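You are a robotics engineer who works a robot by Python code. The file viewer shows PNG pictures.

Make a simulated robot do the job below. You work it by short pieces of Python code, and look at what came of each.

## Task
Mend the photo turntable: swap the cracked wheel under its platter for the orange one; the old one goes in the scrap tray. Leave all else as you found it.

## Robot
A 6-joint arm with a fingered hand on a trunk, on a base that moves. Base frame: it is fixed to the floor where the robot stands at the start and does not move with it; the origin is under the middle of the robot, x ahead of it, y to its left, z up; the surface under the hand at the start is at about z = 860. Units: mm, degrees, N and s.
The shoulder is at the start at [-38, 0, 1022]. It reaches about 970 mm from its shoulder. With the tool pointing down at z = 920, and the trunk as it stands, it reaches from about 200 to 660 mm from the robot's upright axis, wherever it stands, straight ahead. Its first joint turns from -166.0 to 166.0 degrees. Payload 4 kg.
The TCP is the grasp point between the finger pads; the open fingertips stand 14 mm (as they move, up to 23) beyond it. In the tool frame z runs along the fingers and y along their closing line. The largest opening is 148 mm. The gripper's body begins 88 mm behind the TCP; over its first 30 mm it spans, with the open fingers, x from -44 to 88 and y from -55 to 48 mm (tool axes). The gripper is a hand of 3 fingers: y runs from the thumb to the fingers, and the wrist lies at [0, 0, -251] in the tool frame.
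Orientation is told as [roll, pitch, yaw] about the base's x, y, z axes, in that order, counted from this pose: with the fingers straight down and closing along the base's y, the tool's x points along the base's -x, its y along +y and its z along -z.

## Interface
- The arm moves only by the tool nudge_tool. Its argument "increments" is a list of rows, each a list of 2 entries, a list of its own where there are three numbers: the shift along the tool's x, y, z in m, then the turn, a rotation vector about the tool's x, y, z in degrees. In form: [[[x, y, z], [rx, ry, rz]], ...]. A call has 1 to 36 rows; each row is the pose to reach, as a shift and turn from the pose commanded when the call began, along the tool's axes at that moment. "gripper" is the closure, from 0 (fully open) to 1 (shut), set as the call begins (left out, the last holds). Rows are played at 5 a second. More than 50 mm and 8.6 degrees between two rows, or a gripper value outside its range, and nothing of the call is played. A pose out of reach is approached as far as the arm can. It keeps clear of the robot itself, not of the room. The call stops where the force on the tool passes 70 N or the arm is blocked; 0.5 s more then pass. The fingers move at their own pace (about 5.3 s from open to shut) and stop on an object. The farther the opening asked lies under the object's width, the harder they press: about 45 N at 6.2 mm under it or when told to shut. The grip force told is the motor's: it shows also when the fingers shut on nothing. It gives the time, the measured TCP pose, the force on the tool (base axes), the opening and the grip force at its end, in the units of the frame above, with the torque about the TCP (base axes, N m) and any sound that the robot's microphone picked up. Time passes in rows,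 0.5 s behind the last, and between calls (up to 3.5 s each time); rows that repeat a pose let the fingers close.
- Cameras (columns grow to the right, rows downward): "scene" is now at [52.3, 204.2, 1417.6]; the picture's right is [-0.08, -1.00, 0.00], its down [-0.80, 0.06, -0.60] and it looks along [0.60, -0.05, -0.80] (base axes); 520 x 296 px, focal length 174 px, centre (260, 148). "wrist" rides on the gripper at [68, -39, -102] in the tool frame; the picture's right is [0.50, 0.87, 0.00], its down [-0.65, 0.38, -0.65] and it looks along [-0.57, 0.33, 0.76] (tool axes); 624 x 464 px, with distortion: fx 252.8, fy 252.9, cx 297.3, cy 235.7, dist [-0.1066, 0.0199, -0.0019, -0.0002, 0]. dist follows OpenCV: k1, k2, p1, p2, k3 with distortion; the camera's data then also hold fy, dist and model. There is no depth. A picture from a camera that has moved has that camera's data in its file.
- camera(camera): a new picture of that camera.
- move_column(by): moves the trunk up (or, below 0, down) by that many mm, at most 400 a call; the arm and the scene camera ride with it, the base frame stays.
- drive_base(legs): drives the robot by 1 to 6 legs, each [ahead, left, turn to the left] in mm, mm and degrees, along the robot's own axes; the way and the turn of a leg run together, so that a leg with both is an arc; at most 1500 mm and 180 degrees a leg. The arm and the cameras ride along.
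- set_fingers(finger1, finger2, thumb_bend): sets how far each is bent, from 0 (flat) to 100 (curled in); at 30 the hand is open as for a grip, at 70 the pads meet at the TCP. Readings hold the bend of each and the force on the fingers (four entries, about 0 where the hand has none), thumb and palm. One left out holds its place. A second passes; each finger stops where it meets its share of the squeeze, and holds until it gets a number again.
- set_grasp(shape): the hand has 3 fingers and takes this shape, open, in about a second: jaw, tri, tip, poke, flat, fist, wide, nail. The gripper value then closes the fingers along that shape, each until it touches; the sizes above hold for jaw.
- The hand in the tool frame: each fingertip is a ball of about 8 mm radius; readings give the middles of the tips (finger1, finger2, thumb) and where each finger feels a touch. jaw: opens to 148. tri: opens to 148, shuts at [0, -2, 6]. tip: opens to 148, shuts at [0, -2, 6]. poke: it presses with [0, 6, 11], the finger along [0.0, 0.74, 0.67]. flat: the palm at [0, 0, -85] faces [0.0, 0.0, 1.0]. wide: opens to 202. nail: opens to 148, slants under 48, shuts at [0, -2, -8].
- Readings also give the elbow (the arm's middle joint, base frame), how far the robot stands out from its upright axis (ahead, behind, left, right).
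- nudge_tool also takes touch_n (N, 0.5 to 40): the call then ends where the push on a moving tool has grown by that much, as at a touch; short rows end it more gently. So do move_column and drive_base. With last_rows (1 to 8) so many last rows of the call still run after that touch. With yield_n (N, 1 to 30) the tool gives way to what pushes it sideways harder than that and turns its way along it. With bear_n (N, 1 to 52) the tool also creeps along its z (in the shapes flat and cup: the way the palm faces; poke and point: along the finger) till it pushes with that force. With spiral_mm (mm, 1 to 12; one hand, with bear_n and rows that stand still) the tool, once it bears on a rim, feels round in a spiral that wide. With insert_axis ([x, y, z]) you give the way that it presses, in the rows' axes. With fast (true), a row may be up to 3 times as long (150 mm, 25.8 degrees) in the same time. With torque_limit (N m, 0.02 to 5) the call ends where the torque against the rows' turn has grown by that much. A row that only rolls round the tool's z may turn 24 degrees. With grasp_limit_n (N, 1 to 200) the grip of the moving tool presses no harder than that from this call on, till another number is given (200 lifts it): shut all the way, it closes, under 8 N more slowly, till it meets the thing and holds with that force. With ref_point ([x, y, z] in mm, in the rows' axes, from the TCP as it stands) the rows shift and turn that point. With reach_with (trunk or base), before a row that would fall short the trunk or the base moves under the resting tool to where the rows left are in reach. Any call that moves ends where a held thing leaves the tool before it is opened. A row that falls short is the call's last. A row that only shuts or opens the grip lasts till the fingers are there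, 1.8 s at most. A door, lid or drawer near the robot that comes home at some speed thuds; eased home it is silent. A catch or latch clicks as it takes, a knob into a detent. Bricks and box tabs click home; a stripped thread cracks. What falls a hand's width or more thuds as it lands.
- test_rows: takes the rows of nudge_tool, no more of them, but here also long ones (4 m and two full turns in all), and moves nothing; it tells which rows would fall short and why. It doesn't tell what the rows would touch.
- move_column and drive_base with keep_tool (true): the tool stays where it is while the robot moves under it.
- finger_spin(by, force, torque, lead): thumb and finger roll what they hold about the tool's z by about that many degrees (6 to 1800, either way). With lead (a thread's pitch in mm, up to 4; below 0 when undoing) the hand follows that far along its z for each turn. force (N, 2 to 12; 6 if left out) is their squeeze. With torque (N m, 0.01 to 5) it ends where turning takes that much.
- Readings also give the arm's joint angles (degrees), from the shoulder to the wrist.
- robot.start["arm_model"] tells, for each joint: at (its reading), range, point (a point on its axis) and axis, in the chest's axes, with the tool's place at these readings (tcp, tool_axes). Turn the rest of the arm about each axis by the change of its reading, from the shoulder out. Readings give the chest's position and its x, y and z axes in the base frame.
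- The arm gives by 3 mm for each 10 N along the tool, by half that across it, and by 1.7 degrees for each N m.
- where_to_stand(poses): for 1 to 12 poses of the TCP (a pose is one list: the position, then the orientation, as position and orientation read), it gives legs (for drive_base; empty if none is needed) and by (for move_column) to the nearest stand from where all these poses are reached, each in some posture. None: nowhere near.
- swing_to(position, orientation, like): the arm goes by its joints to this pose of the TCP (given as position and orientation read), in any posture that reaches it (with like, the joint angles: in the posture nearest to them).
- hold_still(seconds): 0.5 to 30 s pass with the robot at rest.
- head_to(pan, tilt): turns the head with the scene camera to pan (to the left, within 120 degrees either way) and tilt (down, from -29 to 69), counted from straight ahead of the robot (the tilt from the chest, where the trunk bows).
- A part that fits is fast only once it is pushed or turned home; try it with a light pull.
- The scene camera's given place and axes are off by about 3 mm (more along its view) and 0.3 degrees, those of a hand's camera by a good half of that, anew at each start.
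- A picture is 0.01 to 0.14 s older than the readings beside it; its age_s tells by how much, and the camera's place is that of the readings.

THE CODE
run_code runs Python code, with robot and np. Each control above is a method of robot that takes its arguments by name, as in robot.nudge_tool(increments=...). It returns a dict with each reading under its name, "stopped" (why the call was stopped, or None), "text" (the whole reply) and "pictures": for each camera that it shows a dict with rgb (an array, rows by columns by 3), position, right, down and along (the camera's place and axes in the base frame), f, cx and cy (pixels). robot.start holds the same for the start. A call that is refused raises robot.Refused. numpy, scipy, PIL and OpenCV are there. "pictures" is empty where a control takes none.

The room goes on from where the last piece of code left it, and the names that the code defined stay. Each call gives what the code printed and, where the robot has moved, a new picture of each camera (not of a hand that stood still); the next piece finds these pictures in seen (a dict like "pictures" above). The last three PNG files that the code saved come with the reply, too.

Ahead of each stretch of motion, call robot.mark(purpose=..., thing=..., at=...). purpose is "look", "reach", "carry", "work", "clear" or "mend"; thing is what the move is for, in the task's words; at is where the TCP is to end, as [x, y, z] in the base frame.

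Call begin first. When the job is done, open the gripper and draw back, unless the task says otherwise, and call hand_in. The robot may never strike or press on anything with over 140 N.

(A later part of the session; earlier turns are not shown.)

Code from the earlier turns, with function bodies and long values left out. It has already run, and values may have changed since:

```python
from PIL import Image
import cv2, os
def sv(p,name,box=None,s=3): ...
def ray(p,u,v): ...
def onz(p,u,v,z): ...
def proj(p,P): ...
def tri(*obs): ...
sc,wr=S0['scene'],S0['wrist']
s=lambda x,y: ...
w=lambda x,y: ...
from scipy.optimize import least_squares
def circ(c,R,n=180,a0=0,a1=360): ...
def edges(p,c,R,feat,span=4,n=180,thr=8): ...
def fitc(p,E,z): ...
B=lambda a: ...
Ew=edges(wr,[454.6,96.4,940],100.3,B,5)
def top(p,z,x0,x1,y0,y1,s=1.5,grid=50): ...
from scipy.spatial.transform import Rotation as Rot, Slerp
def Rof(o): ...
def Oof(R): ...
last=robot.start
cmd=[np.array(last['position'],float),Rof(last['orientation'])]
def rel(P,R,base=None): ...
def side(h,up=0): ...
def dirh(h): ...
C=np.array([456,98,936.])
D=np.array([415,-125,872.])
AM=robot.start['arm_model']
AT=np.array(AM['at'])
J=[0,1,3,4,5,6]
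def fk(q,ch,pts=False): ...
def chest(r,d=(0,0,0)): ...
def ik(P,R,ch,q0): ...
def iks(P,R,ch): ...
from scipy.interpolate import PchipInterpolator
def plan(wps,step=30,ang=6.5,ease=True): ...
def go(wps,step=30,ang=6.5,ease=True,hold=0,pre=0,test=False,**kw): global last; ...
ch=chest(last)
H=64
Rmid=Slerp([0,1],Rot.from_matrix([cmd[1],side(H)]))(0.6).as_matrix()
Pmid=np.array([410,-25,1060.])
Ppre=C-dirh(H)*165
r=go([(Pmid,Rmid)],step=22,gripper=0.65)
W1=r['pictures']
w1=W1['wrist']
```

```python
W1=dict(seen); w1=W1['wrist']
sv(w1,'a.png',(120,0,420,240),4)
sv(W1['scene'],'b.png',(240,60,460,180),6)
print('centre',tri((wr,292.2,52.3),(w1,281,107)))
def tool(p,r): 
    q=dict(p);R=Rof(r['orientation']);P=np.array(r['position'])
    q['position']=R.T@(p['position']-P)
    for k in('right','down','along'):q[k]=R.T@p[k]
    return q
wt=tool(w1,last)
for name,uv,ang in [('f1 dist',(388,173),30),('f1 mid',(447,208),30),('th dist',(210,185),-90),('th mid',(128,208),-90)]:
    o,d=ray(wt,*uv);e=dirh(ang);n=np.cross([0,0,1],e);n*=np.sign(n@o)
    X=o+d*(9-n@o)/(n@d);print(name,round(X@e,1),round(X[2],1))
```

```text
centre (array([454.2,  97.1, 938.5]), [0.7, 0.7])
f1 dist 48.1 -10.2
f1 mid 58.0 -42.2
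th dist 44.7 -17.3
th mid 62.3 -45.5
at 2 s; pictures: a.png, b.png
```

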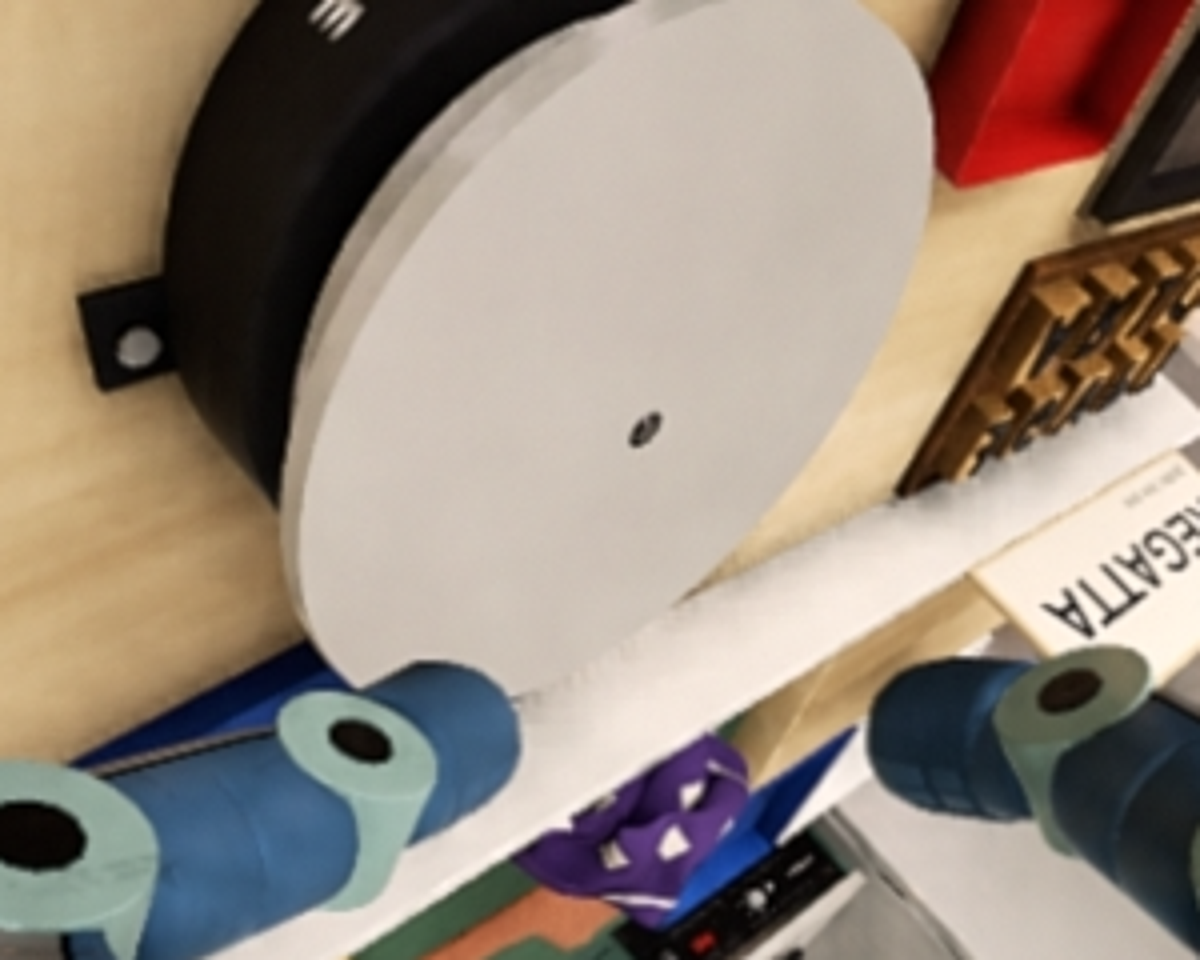

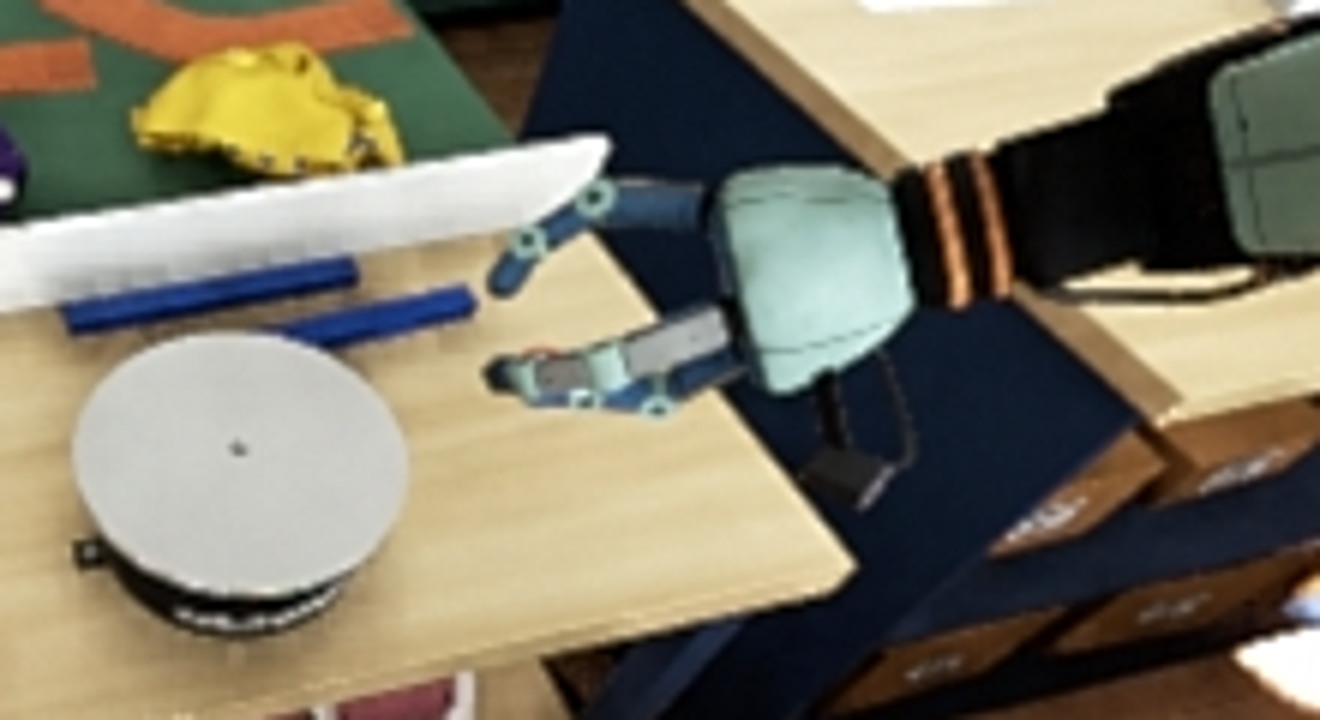

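```python
def avg(cam,n=6):
    ps=[robot.camera(camera=cam)['pictures'][cam] for _ in range(n)]
    p=dict(ps[-1]);p['rgb']=np.mean([q['rgb'] for q in ps],0);return p
w1=avg('wrist'); s1=avg('scene')
def show(p,name,box=None,s=3,curves=(),gam=1,rot=0):
    a=(255*(np.asarray(p['rgb'])/255.)**gam).astype(np.uint8)
    box=box or (0,0,a.shape[1],a.shape[0]); a=a[box[1]:box[3],box[0]:box[2]]
    a=cv2.resize(a,None,fx=s,fy=s,interpolation=cv2.INTER_CUBIC)
    cols=[(255,0,0),(0,255,0),(0,128,255),(255,0,255),(255,255,0),(0,255,255)]
    for i,c in enumerate(curves):
        for u,v in (proj(p,c)-box[:2]+.5)*s:
            if abs(u)<1e4 and abs(v)<1e4: cv2.circle(a,(int(u),int(v)),1,cols[i%6],-1)
    im=Image.fromarray(a)
    if rot: im=im.rotate(rot,Image.BICUBIC,expand=True)
    im.save(name)
a=lambda x,y:(w1,120+x/4-.5,y/4-.5)
Eb=[a(*e)[1:] for e in [(262,0),(215,75),(180,160),(165,250),(178,370),(225,445),(275,505)]]
for z in (855,860,865): print(z,fitc(w1,Eb,z))
print('screw',onz(*a(138,347),865))
print('rail',tri((wr,20+270/4,415/4),(w1,59.5,234)),tri((wr,20+295/4,405/4),(w1,61,231)),tri((wr,20+281/4,483/4),(w1,74,249)))
c=np.array([454.5,96.9,938.5])
show(w1,'a.png',(120,0,420,240),4,[circ(c,101.2),circ(c-[0,0,10],101.2),circ([454.5,96.9,860],80)],gam=.45)
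show(w1,'b.png',(0,150,200,400),4)
```

```text
855 (array([457.99, 111.89,  97.63]), np.float64(0.44171143351587716))
860 (array([454.74, 106.98,  95.46]), np.float64(0.4333393252666866))
865 (array([451.5 , 102.08,  93.29]), np.float64(0.4249732471567569))
screw [468.43   2.36 865.  ]
rail (array([ 645.1, -125.9,  861.5]), [5.4, 5.4]) (array([ 640.2, -121.2,  859.5]), [2.9, 2.9]) (array([ 665.6, -118.8,  872.4]), [1.1, 1.1])
at 2 s; pictures: a.png, b.png
```

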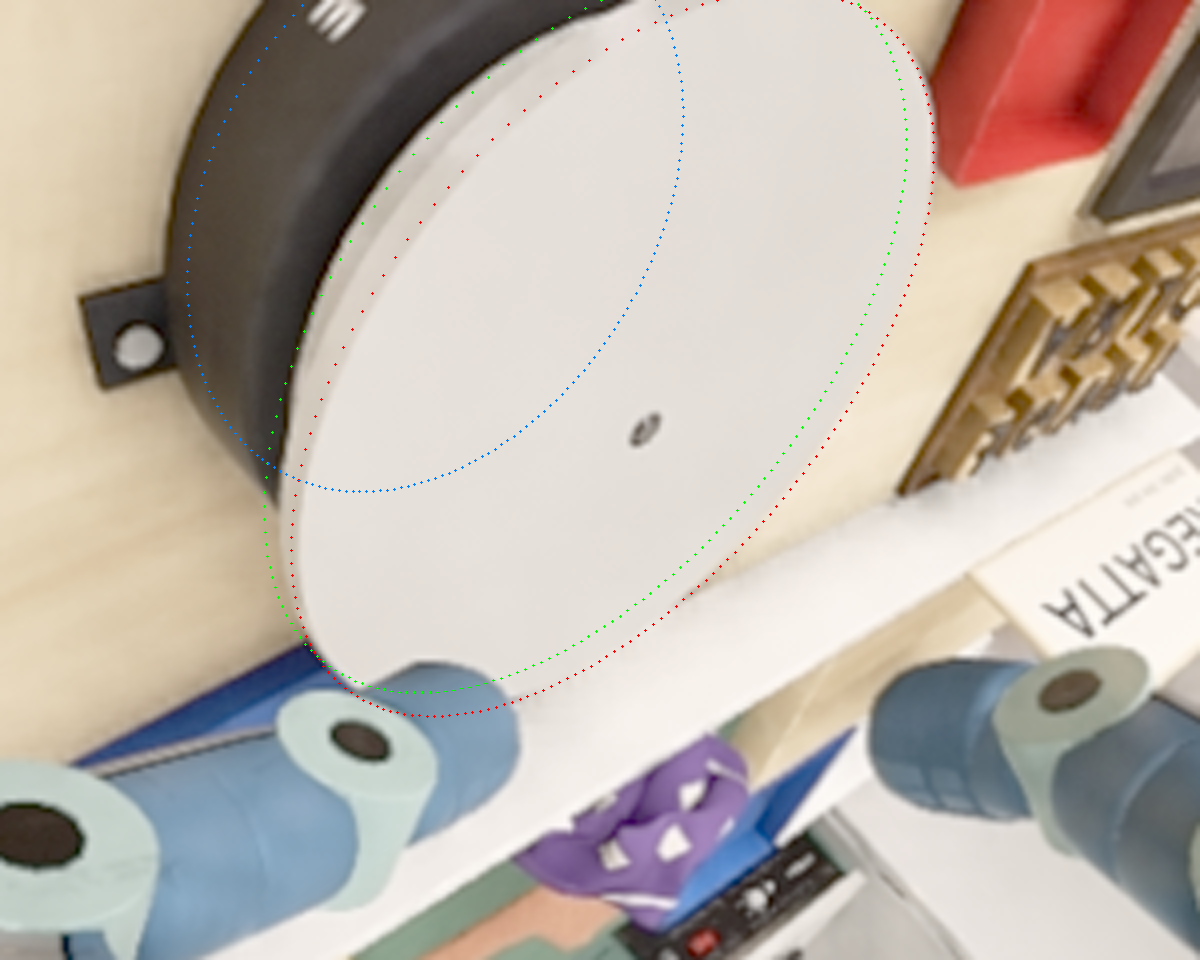

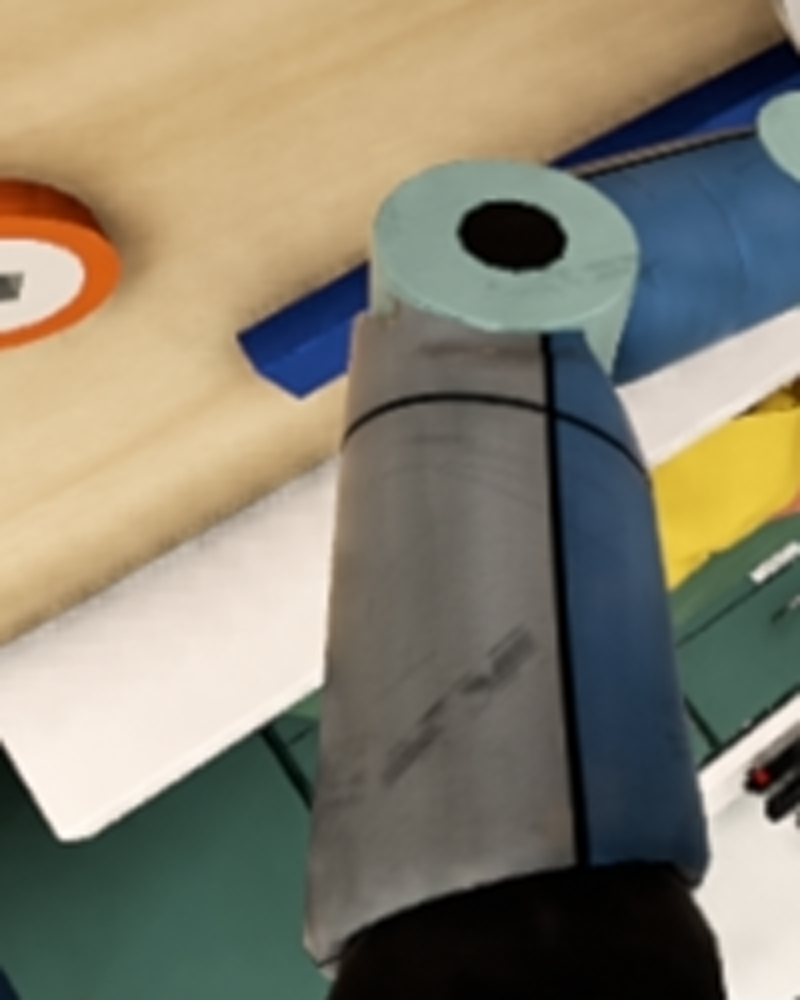

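```python
def oncyl(p,u,v,c,R):
    o,d=ray(p,u,v);m=o[:2]-c[:2];A=d[:2]@d[:2];b=m@d[:2];t=(-b-np.sqrt(b*b-A*(m@m-R*R)))/A;return o+t*d
Et=[a(*e)[1:] for e in [(300,560),(305,470),(335,370),(385,270),(450,190),(540,105),(640,35),(870,8),(915,60),(933,130),(922,240),(870,365),(790,490),(700,588),(312,635)]]
for z in (936,938,940,942,944): print(z,fitc(w1,Et,z),fitc(wr,Ew,z))
for e in [(290,230),(340,140),(420,60),(262,340)]: print('housing top',oncyl(*a(*e),c,85))
for e in Eb[:5]: print('housing bot',oncyl(w1,*e,c,85),oncyl(w1,*e,c,88)[2])
for e in [(300,360),(345,240),(420,135),(510,58)]: print('platter bot',oncyl(*a(*e),c,100))
for e in Et[2:6]: print('platter top',oncyl(w1,*e,c,100))
print('wheel',tri((wr,20+176/4-.5,143/4-.5),(w1,1,221.3)))
print('board corner',tri((wr,14,134.5),(s1,336.5,96.5)))
print('table corner',onz(s1,240+857/6-.5,60+565/6-.5,862))
show(w1,'a.png',(150,0,300,130),8,gam=.3)
```

```text
936 (array([456.62, 101.05, 102.48]), np.float64(0.39010081791586515)) (array([455.08,  96.68, 102.04]), np.float64(0.1126007324642444))
938 (array([454.62,  98.14, 101.06]), np.float64(0.38462455713677457)) (array([454.95,  96.65, 101.35]), np.float64(0.11181923879068734))
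940 (array([452.61,  95.23,  99.64]), np.float64(0.3791405676006008)) (array([454.82,  96.61, 100.66]), np.float64(0.11103802622164949))
942 (array([450.61,  92.32,  98.22]), np.float64(0.373648607721762)) (array([454.7 ,  96.58,  99.97]), np.float64(0.11025713049701835))
944 (array([448.61,  89.4 ,  96.81]), np.float64(0.3681488103211734)) (array([454.57,  96.55,  99.28]), np.float64(0.10947651317772511))
housing top [424.06  17.54 896.26]
housing top [406.9   26.48 895.81]
housing top [391.04  40.35 897.26]
housing top [446.27  12.3  898.25]
housing bot [399.79  31.85 857.39] 861.4569579058366
housing bot [413.84  22.26 858.07] 862.131379045755
housing bot [430.74  15.29 858.1 ] 862.4470526098102
housing bot [449.92  12.02 858.7 ] 863.7925429689386
housing bot [481.04  16.15 858.23] 867.086623915797
platter bot [428.86   0.24 928.7 ]
platter bot [408.24   8.24 925.95]
platter bot [390.41  20.13 925.63]
platter bot [376.55  34.26 926.94]
platter top [425.     1.35 937.6 ]
platter top [407.07   8.86 936.96]
platter top [392.85  18.16 937.94]
platter top [378.23  32.23 938.53]
wheel (array([ 569.8, -154. ,  873.4]), [1.7, 1.7])
board corner (array([ 747.8, -234.4,  872.3]), [0.2, 0.2])
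table corner [ 400.48 -299.65  862.  ]
at 2 s; pictures: a.png
```

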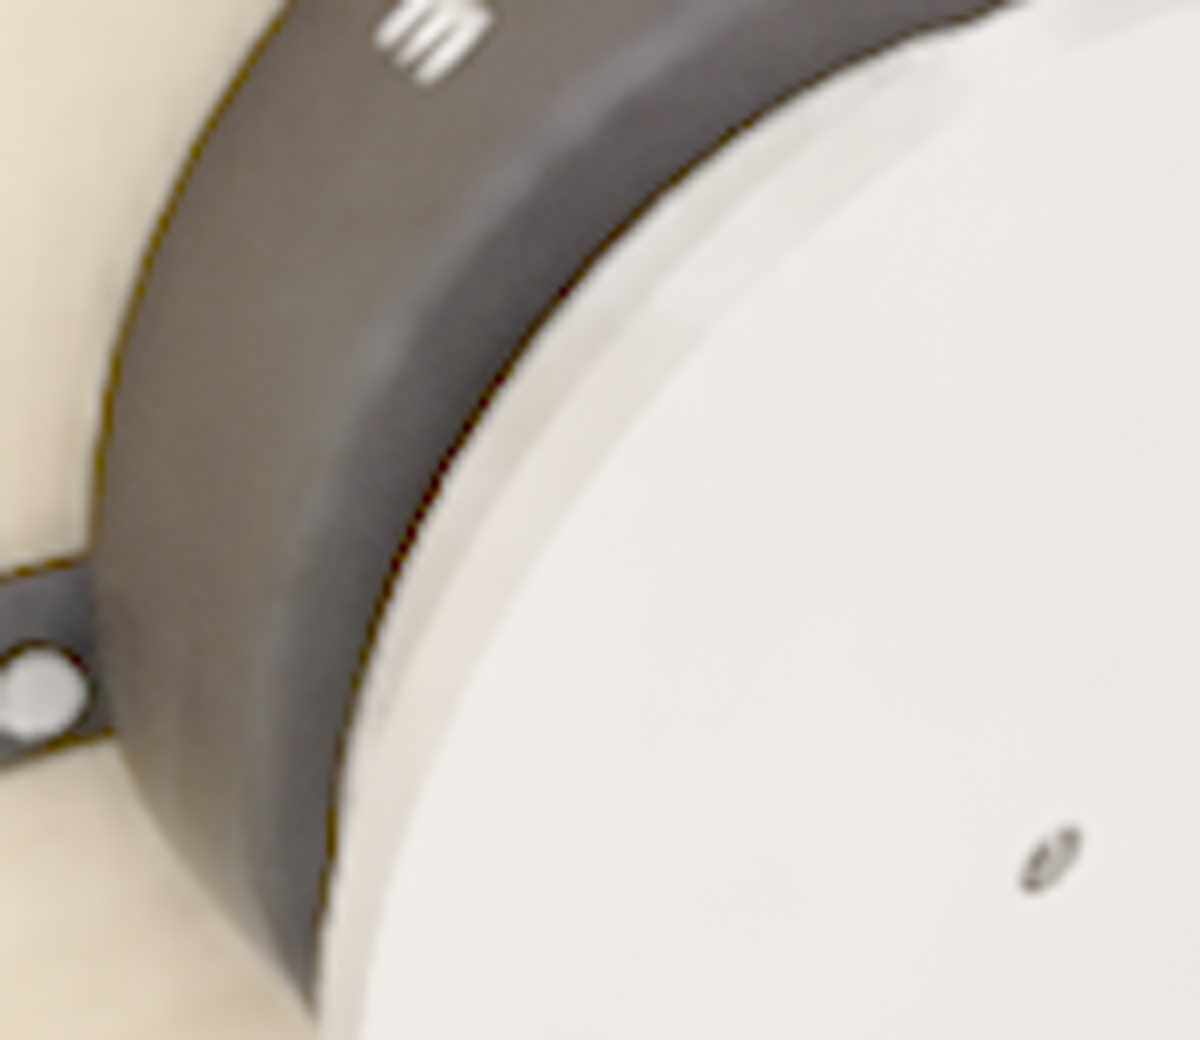

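```python
b=lambda x,y:(150+x/8-.5,y/8-.5)
E2=[b(*e) for e in [(352,700),(383,600),(440,480),(520,360),(620,240),(740,135),(870,60),(960,22)]]
E1=[b(*e) for e in [(385,720),(430,610),(500,485),(600,345),(700,235),(800,145),(900,80),(318,950),(327,840)]]
c=np.array([454.3,97.7,938.3])
def rr(p,E,z,c): return np.array([np.linalg.norm((onz(p,*e,z)-c)[:2]) for e in E])
for z in (934,932,930,928): print('disc bottom',z,rr(w1,E1,z,c))
for z in (925,920,915,910,905,900): print('skirt',z,rr(w1,E2,z,c))
show(s1,'a.png',(245,135,315,175),16,gam=.6)
```

```text
disc bottom 934 [102.91 103.44 103.62 103.74 103.63 103.5  102.69 103.1  104.75]
disc bottom 932 [101.06 101.51 101.62 101.73 101.66 101.61 100.9  101.61 103.08]
disc bottom 930 [ 99.22  99.57  99.63  99.72  99.69  99.72  99.12 100.15 101.43]
disc bottom 928 [97.39 97.65 97.63 97.71 97.73 97.84 97.36 98.73 99.8 ]
skirt 925 [ 99.07 100.11 100.65 100.54 100.41  99.62  97.93  96.85]
skirt 920 [94.71 95.52 95.89 95.7  95.62 95.03 93.67 92.94]
skirt 915 [90.44 90.99 91.14 90.85 90.84 90.48 89.52 89.19]
skirt 910 [86.27 86.5  86.41 86.01 86.08 85.98 85.5  85.64]
skirt 905 [82.22 82.08 81.7  81.17 81.33 81.55 81.62 82.31]
skirt 900 [78.3  77.73 77.   76.33 76.59 77.19 77.92 79.22]
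at 2 s; pictures: a.png
```

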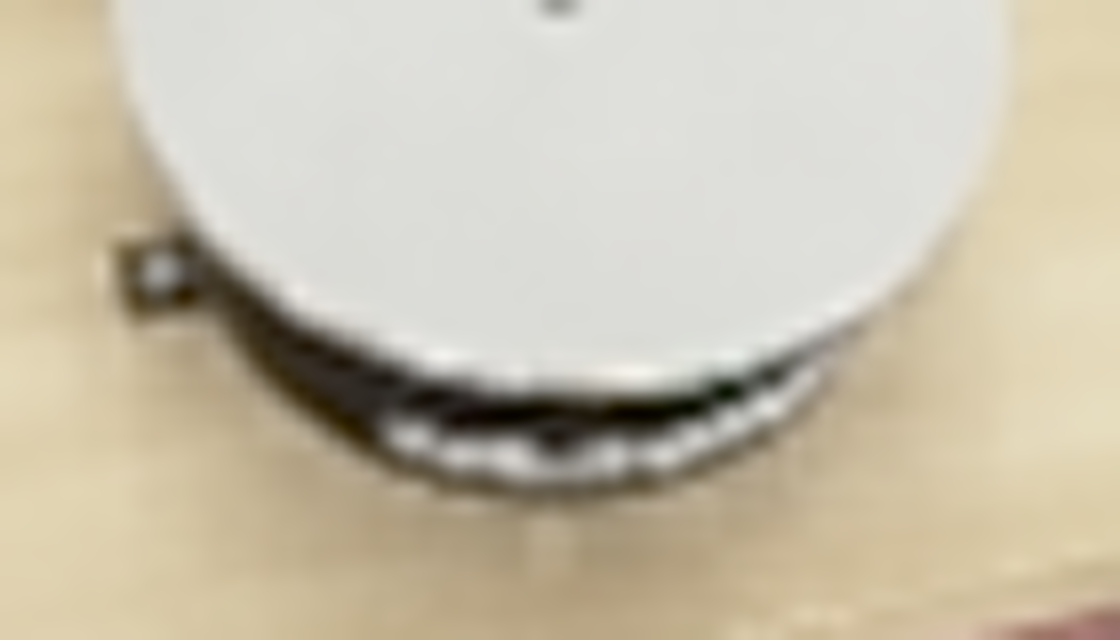

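```python
C=np.array([454.5,97.3,938.3])
def at(r_,z,h=None,c=None):
    c=C if c is None else c; P=c-dirh(H if h is None else h)*r_; P[2]=z; return P
robot.mark(purpose='reach',thing='platter',at=list(at(98,939)))
r=go([(at(135,946),side(H))],step=22,gripper=0.73)
w2=avg('wrist',4)
show(w2,'a.png',(120,0,420,240),4,[circ(C,101.2),circ(C-[0,0,7],101.2)],gam=.6,rot=120)
```

```text
clock: 4.4
position: [395.0, -24.7, 943.5]
orientation: [90.0, -0.1, -26.0]
contact_force: [0.9, 0.0, 0.7]
ft_torque: [0.02, 0.0, -0.04]
opening: 39.7
grasp_force: 0.1
shape: jaw
bend: [60.0, 60.0, 59.0]
finger forces: [0.0, 0.1, 0.0, 0.0, 0.0, 0.0]
fingertips: [[24.0, 13.7, 6.4], [-24.4, 14.2, 6.3], [0.5, -28.5, 6.3]]
joint angles: [37.0, 34.5, 0.0, 122.1, 81.4, 98.9, -166.8]
elbow: [207.1, -145.8, 1267.3]
joints allow a turn about the tool's z of: [330.0, 0.0]
trunk travel left (down, up): [-172.0, 145.0]
robot x, y, heading: [-0.9, 0.8, 0.3]
stands out: [437.0, 313.0, 340.0, 306.0]
chest position: [-67.6, -0.1, 1028.7]
chest axes: [[0.9821, 0.0, -0.1886], [0.0, 1.0, -0.0001], [0.1886, 0.0001, 0.9821]]
head pan, tilt: [-4.5, 53.3]
at 4 s; pictures: scene, wrist, a.png
```

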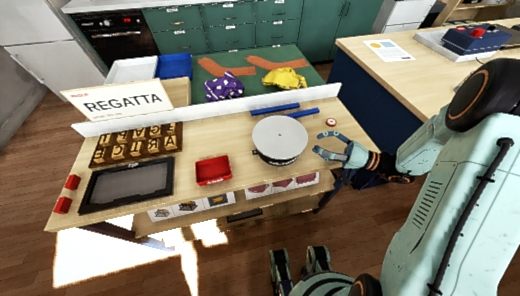

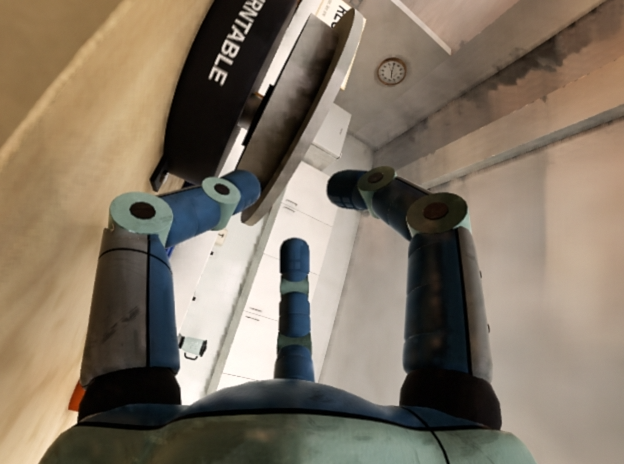

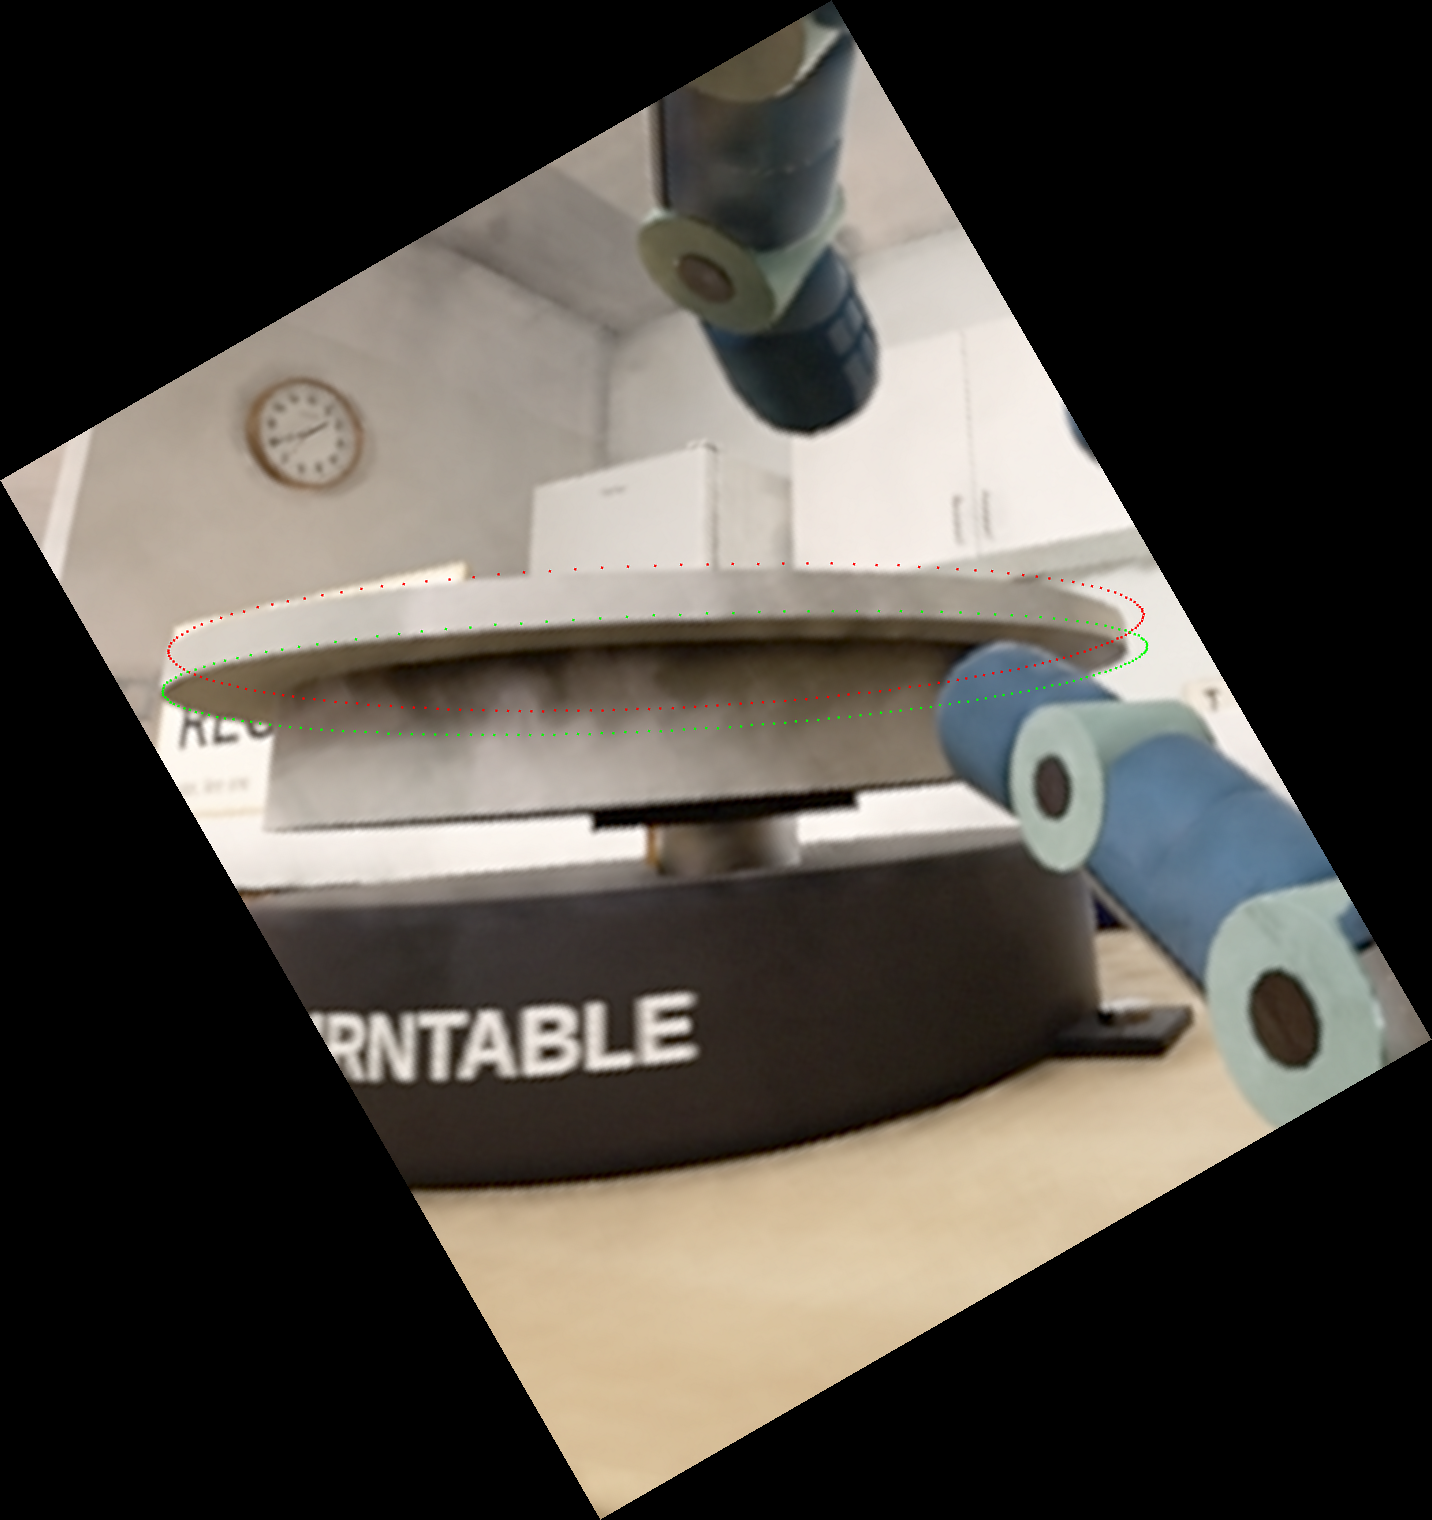

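```python
def virt(p,az,el=0,f=1000,W=1300,Hh=800):
    al=dirh(az)*np.cos(np.radians(el))+[0,0,np.sin(np.radians(el))]; ri=dirh(az-90); dn=np.cross(al,ri)
    v=dict(position=np.array(p['position']),right=ri,down=dn,along=al,f=f,cx=W/2,cy=Hh/2)
    U,V=np.meshgrid(np.arange(W),np.arange(Hh)); d=((U-W/2)/f)[...,None]*ri+((V-Hh/2)/f)[...,None]*dn+al
    uv=proj(p,d.reshape(-1,3)+v['position']).reshape(Hh,W,2).astype(np.float32)
    v['rgb']=np.clip(cv2.remap(np.asarray(p['rgb']).astype(np.float32),uv[...,0],uv[...,1],cv2.INTER_CUBIC),0,255); return v
def back(v,p,pts): return np.array([proj(p,sum(ray(v,*e)))[0] for e in pts])
r2=last
v2=virt(w2,42,3)
show(v2,'a.png',None,1,gam=.6)
def ball(p,c,R=8):
    d=c-p['position'];d/=np.linalg.norm(d);a=np.cross(d,[.3,.2,1]);a/=np.linalg.norm(a);b=np.cross(d,a);t=np.linspace(0,6.28,60)[:,None]
    return c+R*(a*np.cos(t)+b*np.sin(t))
wt=tool(w2,last)
show(wt,'b.png',(190,140,410,290),6,[ball(wt,np.array(t)) for t in last['fingertips']],gam=.6)
print(w2['position'],wt['position'])
```

```text
[288.7 -86.7 904.5] [  68.43  -38.88 -102.32]
at 4 s; pictures: a.png, b.png
```

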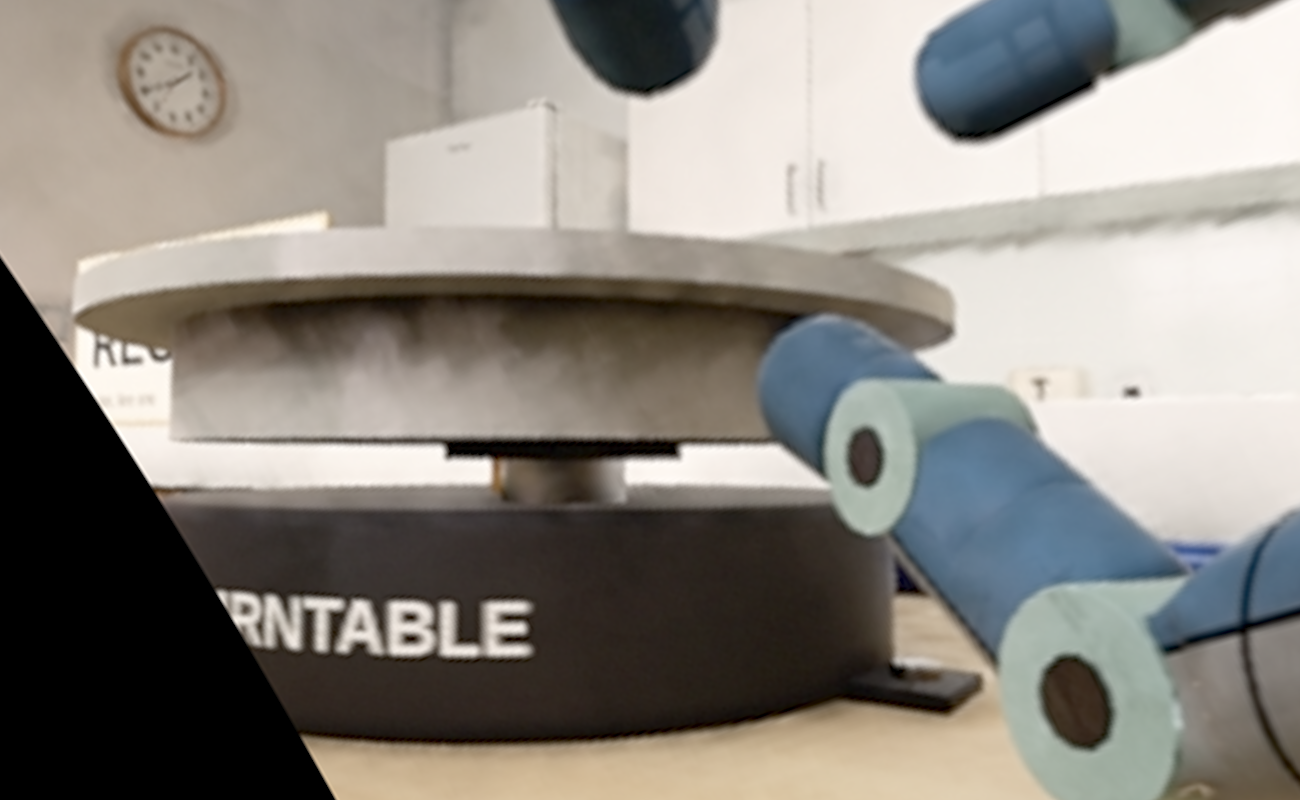

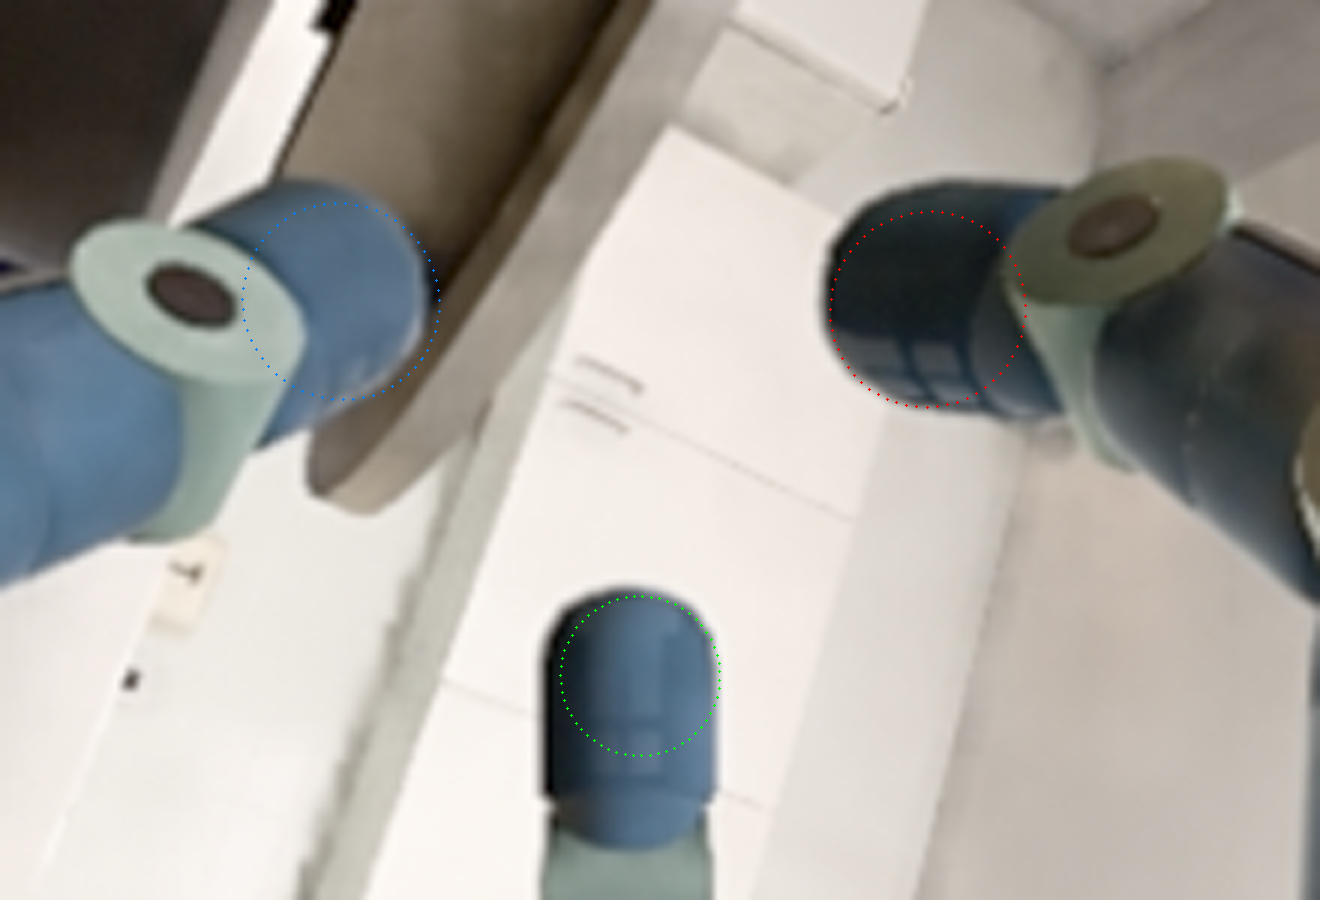

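```python
def corr(p,x):
    q=dict(p);M=np.stack([p['right'],p['down'],p['along']],1);q['position']=p['position']+M@x[:3]
    M=M@Rot.from_rotvec(np.radians(x[3:6])).as_matrix();q['right'],q['down'],q['along']=M.T;return q
def cdist(p,E,curve):
    U=proj(p,curve);A=U;Bv=np.roll(U,-1,0)-U;out=[]
    for e in np.array(E):
        t=np.clip(((e-A)*Bv).sum(1)/(Bv*Bv).sum(1),0,1);dd=e-A-t[:,None]*Bv;i=(dd*dd).sum(1).argmin()
        out.append(np.linalg.norm(dd[i])*np.sign(Bv[i,0]*dd[i,1]-Bv[i,1]*dd[i,0]))
    return np.array(out)
def sil(p,E,c,R):
    out=[]
    for e in E:
        o,d=ray(p,*e);d=d[:2]/np.linalg.norm(d[:2]);m=c[:2]-o[:2];out.append(abs(d[0]*m[1]-d[1]*m[0])-R)
    return np.array(out)
bk=lambda pts:back(v2,w2,pts)
T2=bk([(200,243),(350,229),(500,227),(680,235),(850,256),(920,275)]);U2=bk([(110,299),(200,285),(350,275),(500,275),(680,280),(850,297),(920,311)])
SK=bk([(220,310),(350,299),(500,296),(650,300),(760,310)]);SB=bk([(200,440),(400,441),(720,443)])
HT=bk([(300,509),(500,510),(700,508)]);HB=bk([(330,737),(500,742),(650,734),(800,712)])
def res(x):
    cx,cy,z,R,t,Rs,zs,Rh,zh,zt=x[6:];c=np.array([cx,cy]);P=lambda z:[cx,cy,z]
    p0,p1,p2,pt=[corr(p,x) for p in (wr,w1,w2,wt)]
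    tips=np.array([(190+u/6-.5,140+v/6-.5) for u,v in[(930,297),(630,673),(318,287)]])
    return np.r_[x[:3]/1.7*.5,x[3:6]/.22*.5,cdist(p0,Ew[::8],circ(P(z),R)),cdist(p1,Et,circ(P(z),R)),cdist(p1,E1[:7],circ(P(z-t),R))*.5,cdist(p1,E2,circ(P(zs),Rs))*.5,cdist(p1,Eb[:5],circ(P(zt),Rh)),
      cdist(p2,T2,circ(P(z),R)),cdist(p2,U2,circ(P(z-t),R)),cdist(p2,SK,circ(P(z-t),Rs)),[oncyl(p2,*e,c,Rs+2)[2]-zs for e in SB],cdist(p2,HT,circ(P(zh),Rh)),cdist(p2,HB,circ(P(zt),Rh)),
      2*sil(p2,bk([(74,300),(955,315)]),c,R),2*sil(p2,bk([(172,380)]),c,Rs),2*sil(p2,bk([(893,620)]),c,Rh),(proj(pt,r2['fingertips'])-tips).ravel()*.3]
f=least_squares(res,np.r_[np.zeros(6),454.5,97.3,938.3,101,7,80,906,85,896,860],diff_step=None,x_scale=1.0)
print(f.x,np.std(f.fun)); XC=f.x[:6]; G=f.x[6:]
p2=corr(w2,XC)
for e in bk([(447,450),(680,450),(503,480),(627,480),(560,458),(565,503)]):
    o,d=ray(p2,*e);print(np.degrees(np.arctan2(d[1],d[0])),np.degrees(np.arcsin(d[2])))
print(p2['position'])
```

```text
[  0.91   1.78   1.18  -0.09   0.35   0.02 455.26  99.75 940.75 100.75   7.07  82.24 908.88  85.74 897.91 860.97] 0.47407142801888325
53.52584014999546 0.4587362648764168
40.34554816270258 0.487311784431339
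50.399408647843416 -1.2258840244469489
43.37348388216492 -1.2283255534047381
47.19663590216382 0.020337662132574166
46.89625853113494 -2.531759630785461
[289.81 -87.55 906.35]
at 4 s; pictures: none, as the robot has not moved
```

```python
C=np.array([455.3,99.7,940.7]); H=68; UP=4
def off(): return np.array(last['position'])-cmd[0]
print(off())
for h,up in ((68,4),(68,10),(70,10)): print(h,up,*iks(at(97.7,941,h),side(h,up),ch))
for h,up in ((55,4),(55,10),(60,10)): print('DN',h,up,*iks(at(97.7,893,h,np.array([412,-125,0.])),side(h,up),ch))
robot.mark(purpose='reach',thing='platter',at=list(at(98.8,940.6)))
o=off()
r=go([(at(118,941)-o,side(H,UP)),(at(98.8,940.6)-o,None)],step=5,ang=1.5,touch_n=4)
def look(name='a.png',az=None,el=3,curves=(),f=1000,gam=.6,n=4):
    p=corr(avg('wrist',n),XC); v=virt(p,H-28 if az is None else az,el,f); show(v,name,None,1,curves,gam=gam); return p,v
p3,v3=look(curves=[circ(C,100.75),circ(C-[0,0,7],100.75)])
```

```text
[-0.32 -0.66 -2.5 ]
68 4 [  31.   38.  118.  -96. -101.   14.] [  84.  101. -166.] 0.0
68 10 [  30.   42.  117.  -94. -107.   12.] [  86.  107. -168.] 0.0
70 10 [  30.   43.  114.  -95. -107.   13.] [  85.  107. -167.] 0.0
DN 55 4 [  56.   52.  104. -107. -108.   14.] [  73.  108. -166.] 0.0
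DN 55 10 [  55.   55.  103. -105. -113.   13.] [  75.  113. -167.] 0.0
DN 60 10 [  54.   57.   97. -107. -115.   17.] [  73.  115. -163.] 0.0
clock: 6.8
position: [418.2, 7.2, 940.9]
orientation: [93.8, 0.1, -22.2]
contact_force: [0.1, -1.2, -0.9]
ft_torque: [0.0, 0.01, 0.04]
opening: 39.8
grasp_force: 0.1
shape: jaw
bend: [60.0, 60.0, 59.0]
finger forces: [0.0, 0.1, 0.0, 0.1, 0.9, 0.1]
fingertips: [[24.0, 13.7, 6.4], [-24.4, 14.2, 6.3], [0.5, -28.5, 6.3]]
touch: [-, -, [5.0, -30.9, 15.6]]
joint angles: [30.8, 37.8, 0.0, 118.1, 84.4, 101.2, -165.6]
elbow: [232.5, -132.0, 1246.8]
joints allow a turn about the tool's z of: [330.0, 0.0]
trunk travel left (down, up): [-172.0, 145.0]
robot x, y, heading: [-0.9, 0.8, 0.3]
stands out: [463.0, 313.0, 340.0, 278.0]
chest position: [-67.7, -0.3, 1028.7]
chest axes: [[0.9821, 0.0, -0.1885], [0.0, 1.0, 0.0001], [0.1885, -0.0001, 0.9821]]
head pan, tilt: [-4.5, 53.3]
at 7 s; pictures: scene, wrist, a.png
```

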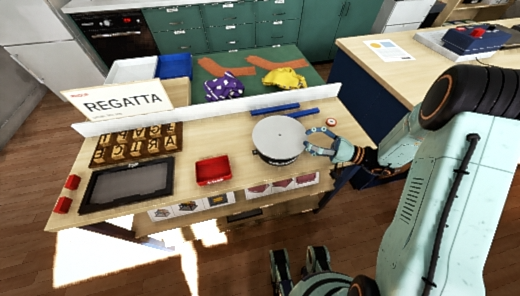

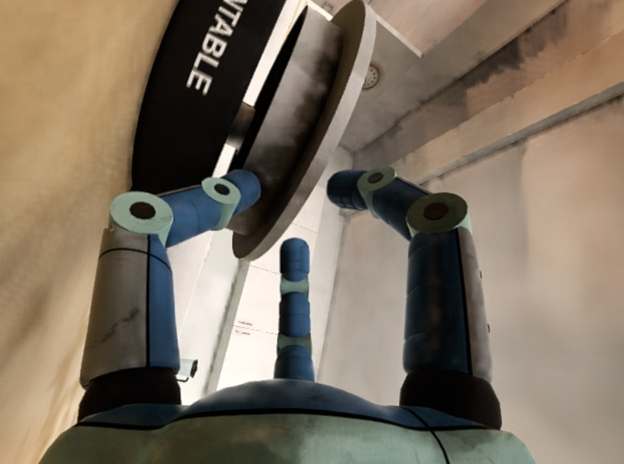

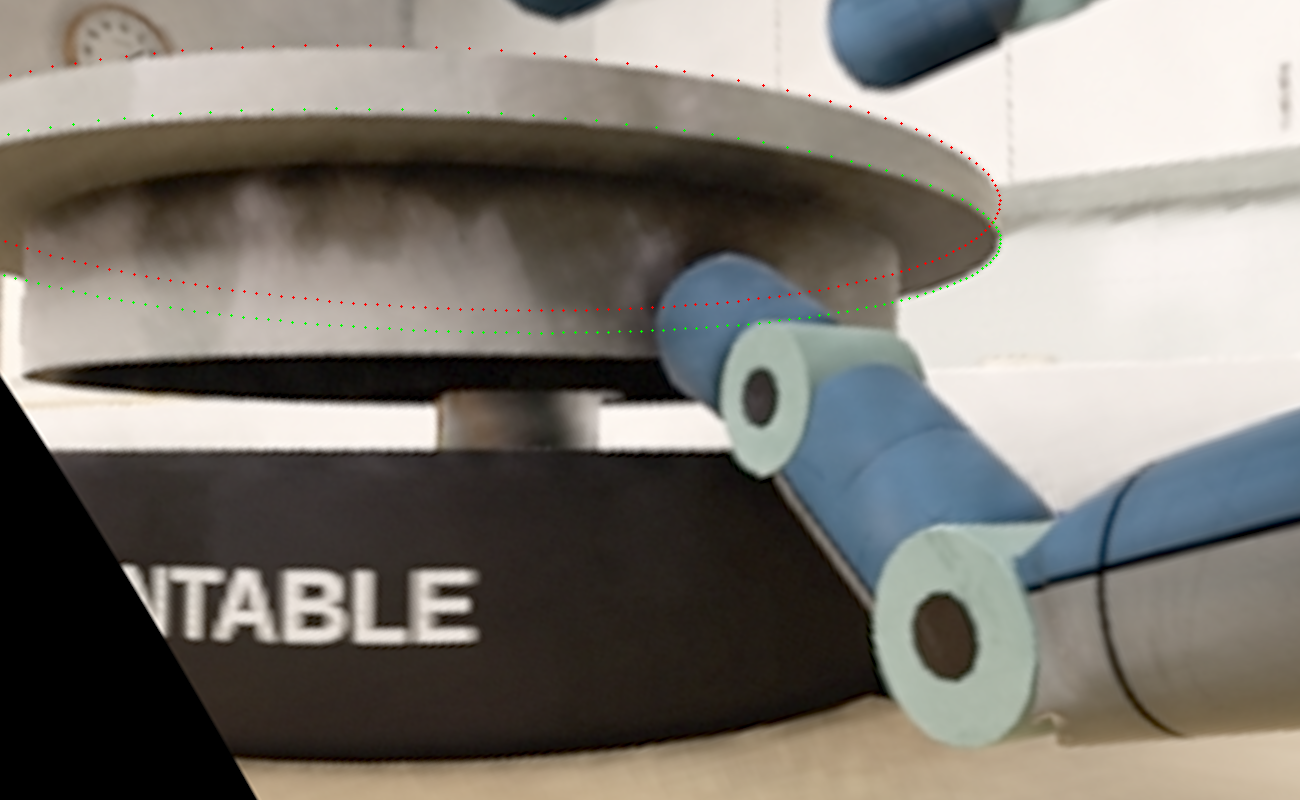

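```python
r3=last; cmd3=[cmd[0].copy(),cmd[1].copy()]
r=go([(cmd[0]+dirh(H)*0.8-[0,0,0.3],None)],pre=2,hold=5,gripper=1.0)
p4,v4=look(az=45,f=800,curves=[circ(C,100.75),circ(C-[0,0,7],100.75)])
```

```text
clock: 10.1
position: [419.0, 9.6, 941.3]
orientation: [93.8, 0.2, -22.2]
contact_force: [1.5, 2.2, -0.2]
mean force: [0.65, 2.2, 0.05]
ft_torque: [0.02, 0.04, 0.02]
opening: 8.1
grasp_force: 45.2
shape: jaw
bend: [71.0, 71.0, 66.0]
finger forces: [0.0, 0.1, 0.0, 0.1, 41.6, 0.1]
fingertips: [[4.8, 3.8, 4.2], [-4.1, 3.7, 4.9], [0.8, -11.9, 3.0]]
touch: [-, -, [-0.3, -8.2, 3.9]]
joint angles: [30.6, 37.7, 0.0, 118.0, 84.6, 101.1, -165.6]
elbow: [232.8, -131.6, 1246.7]
joints allow a turn about the tool's z of: [330.0, 0.0]
trunk travel left (down, up): [-172.0, 145.0]
robot x, y, heading: [-0.9, 0.8, 0.3]
stands out: [451.0, 313.0, 340.0, 276.0]
chest position: [-67.5, -0.0, 1028.7]
chest axes: [[0.982, 0.0, -0.1887], [0.0, 1.0, -0.0002], [0.1887, 0.0002, 0.982]]
head pan, tilt: [-4.5, 53.3]
at 10 s; pictures: scene, wrist, a.png
```

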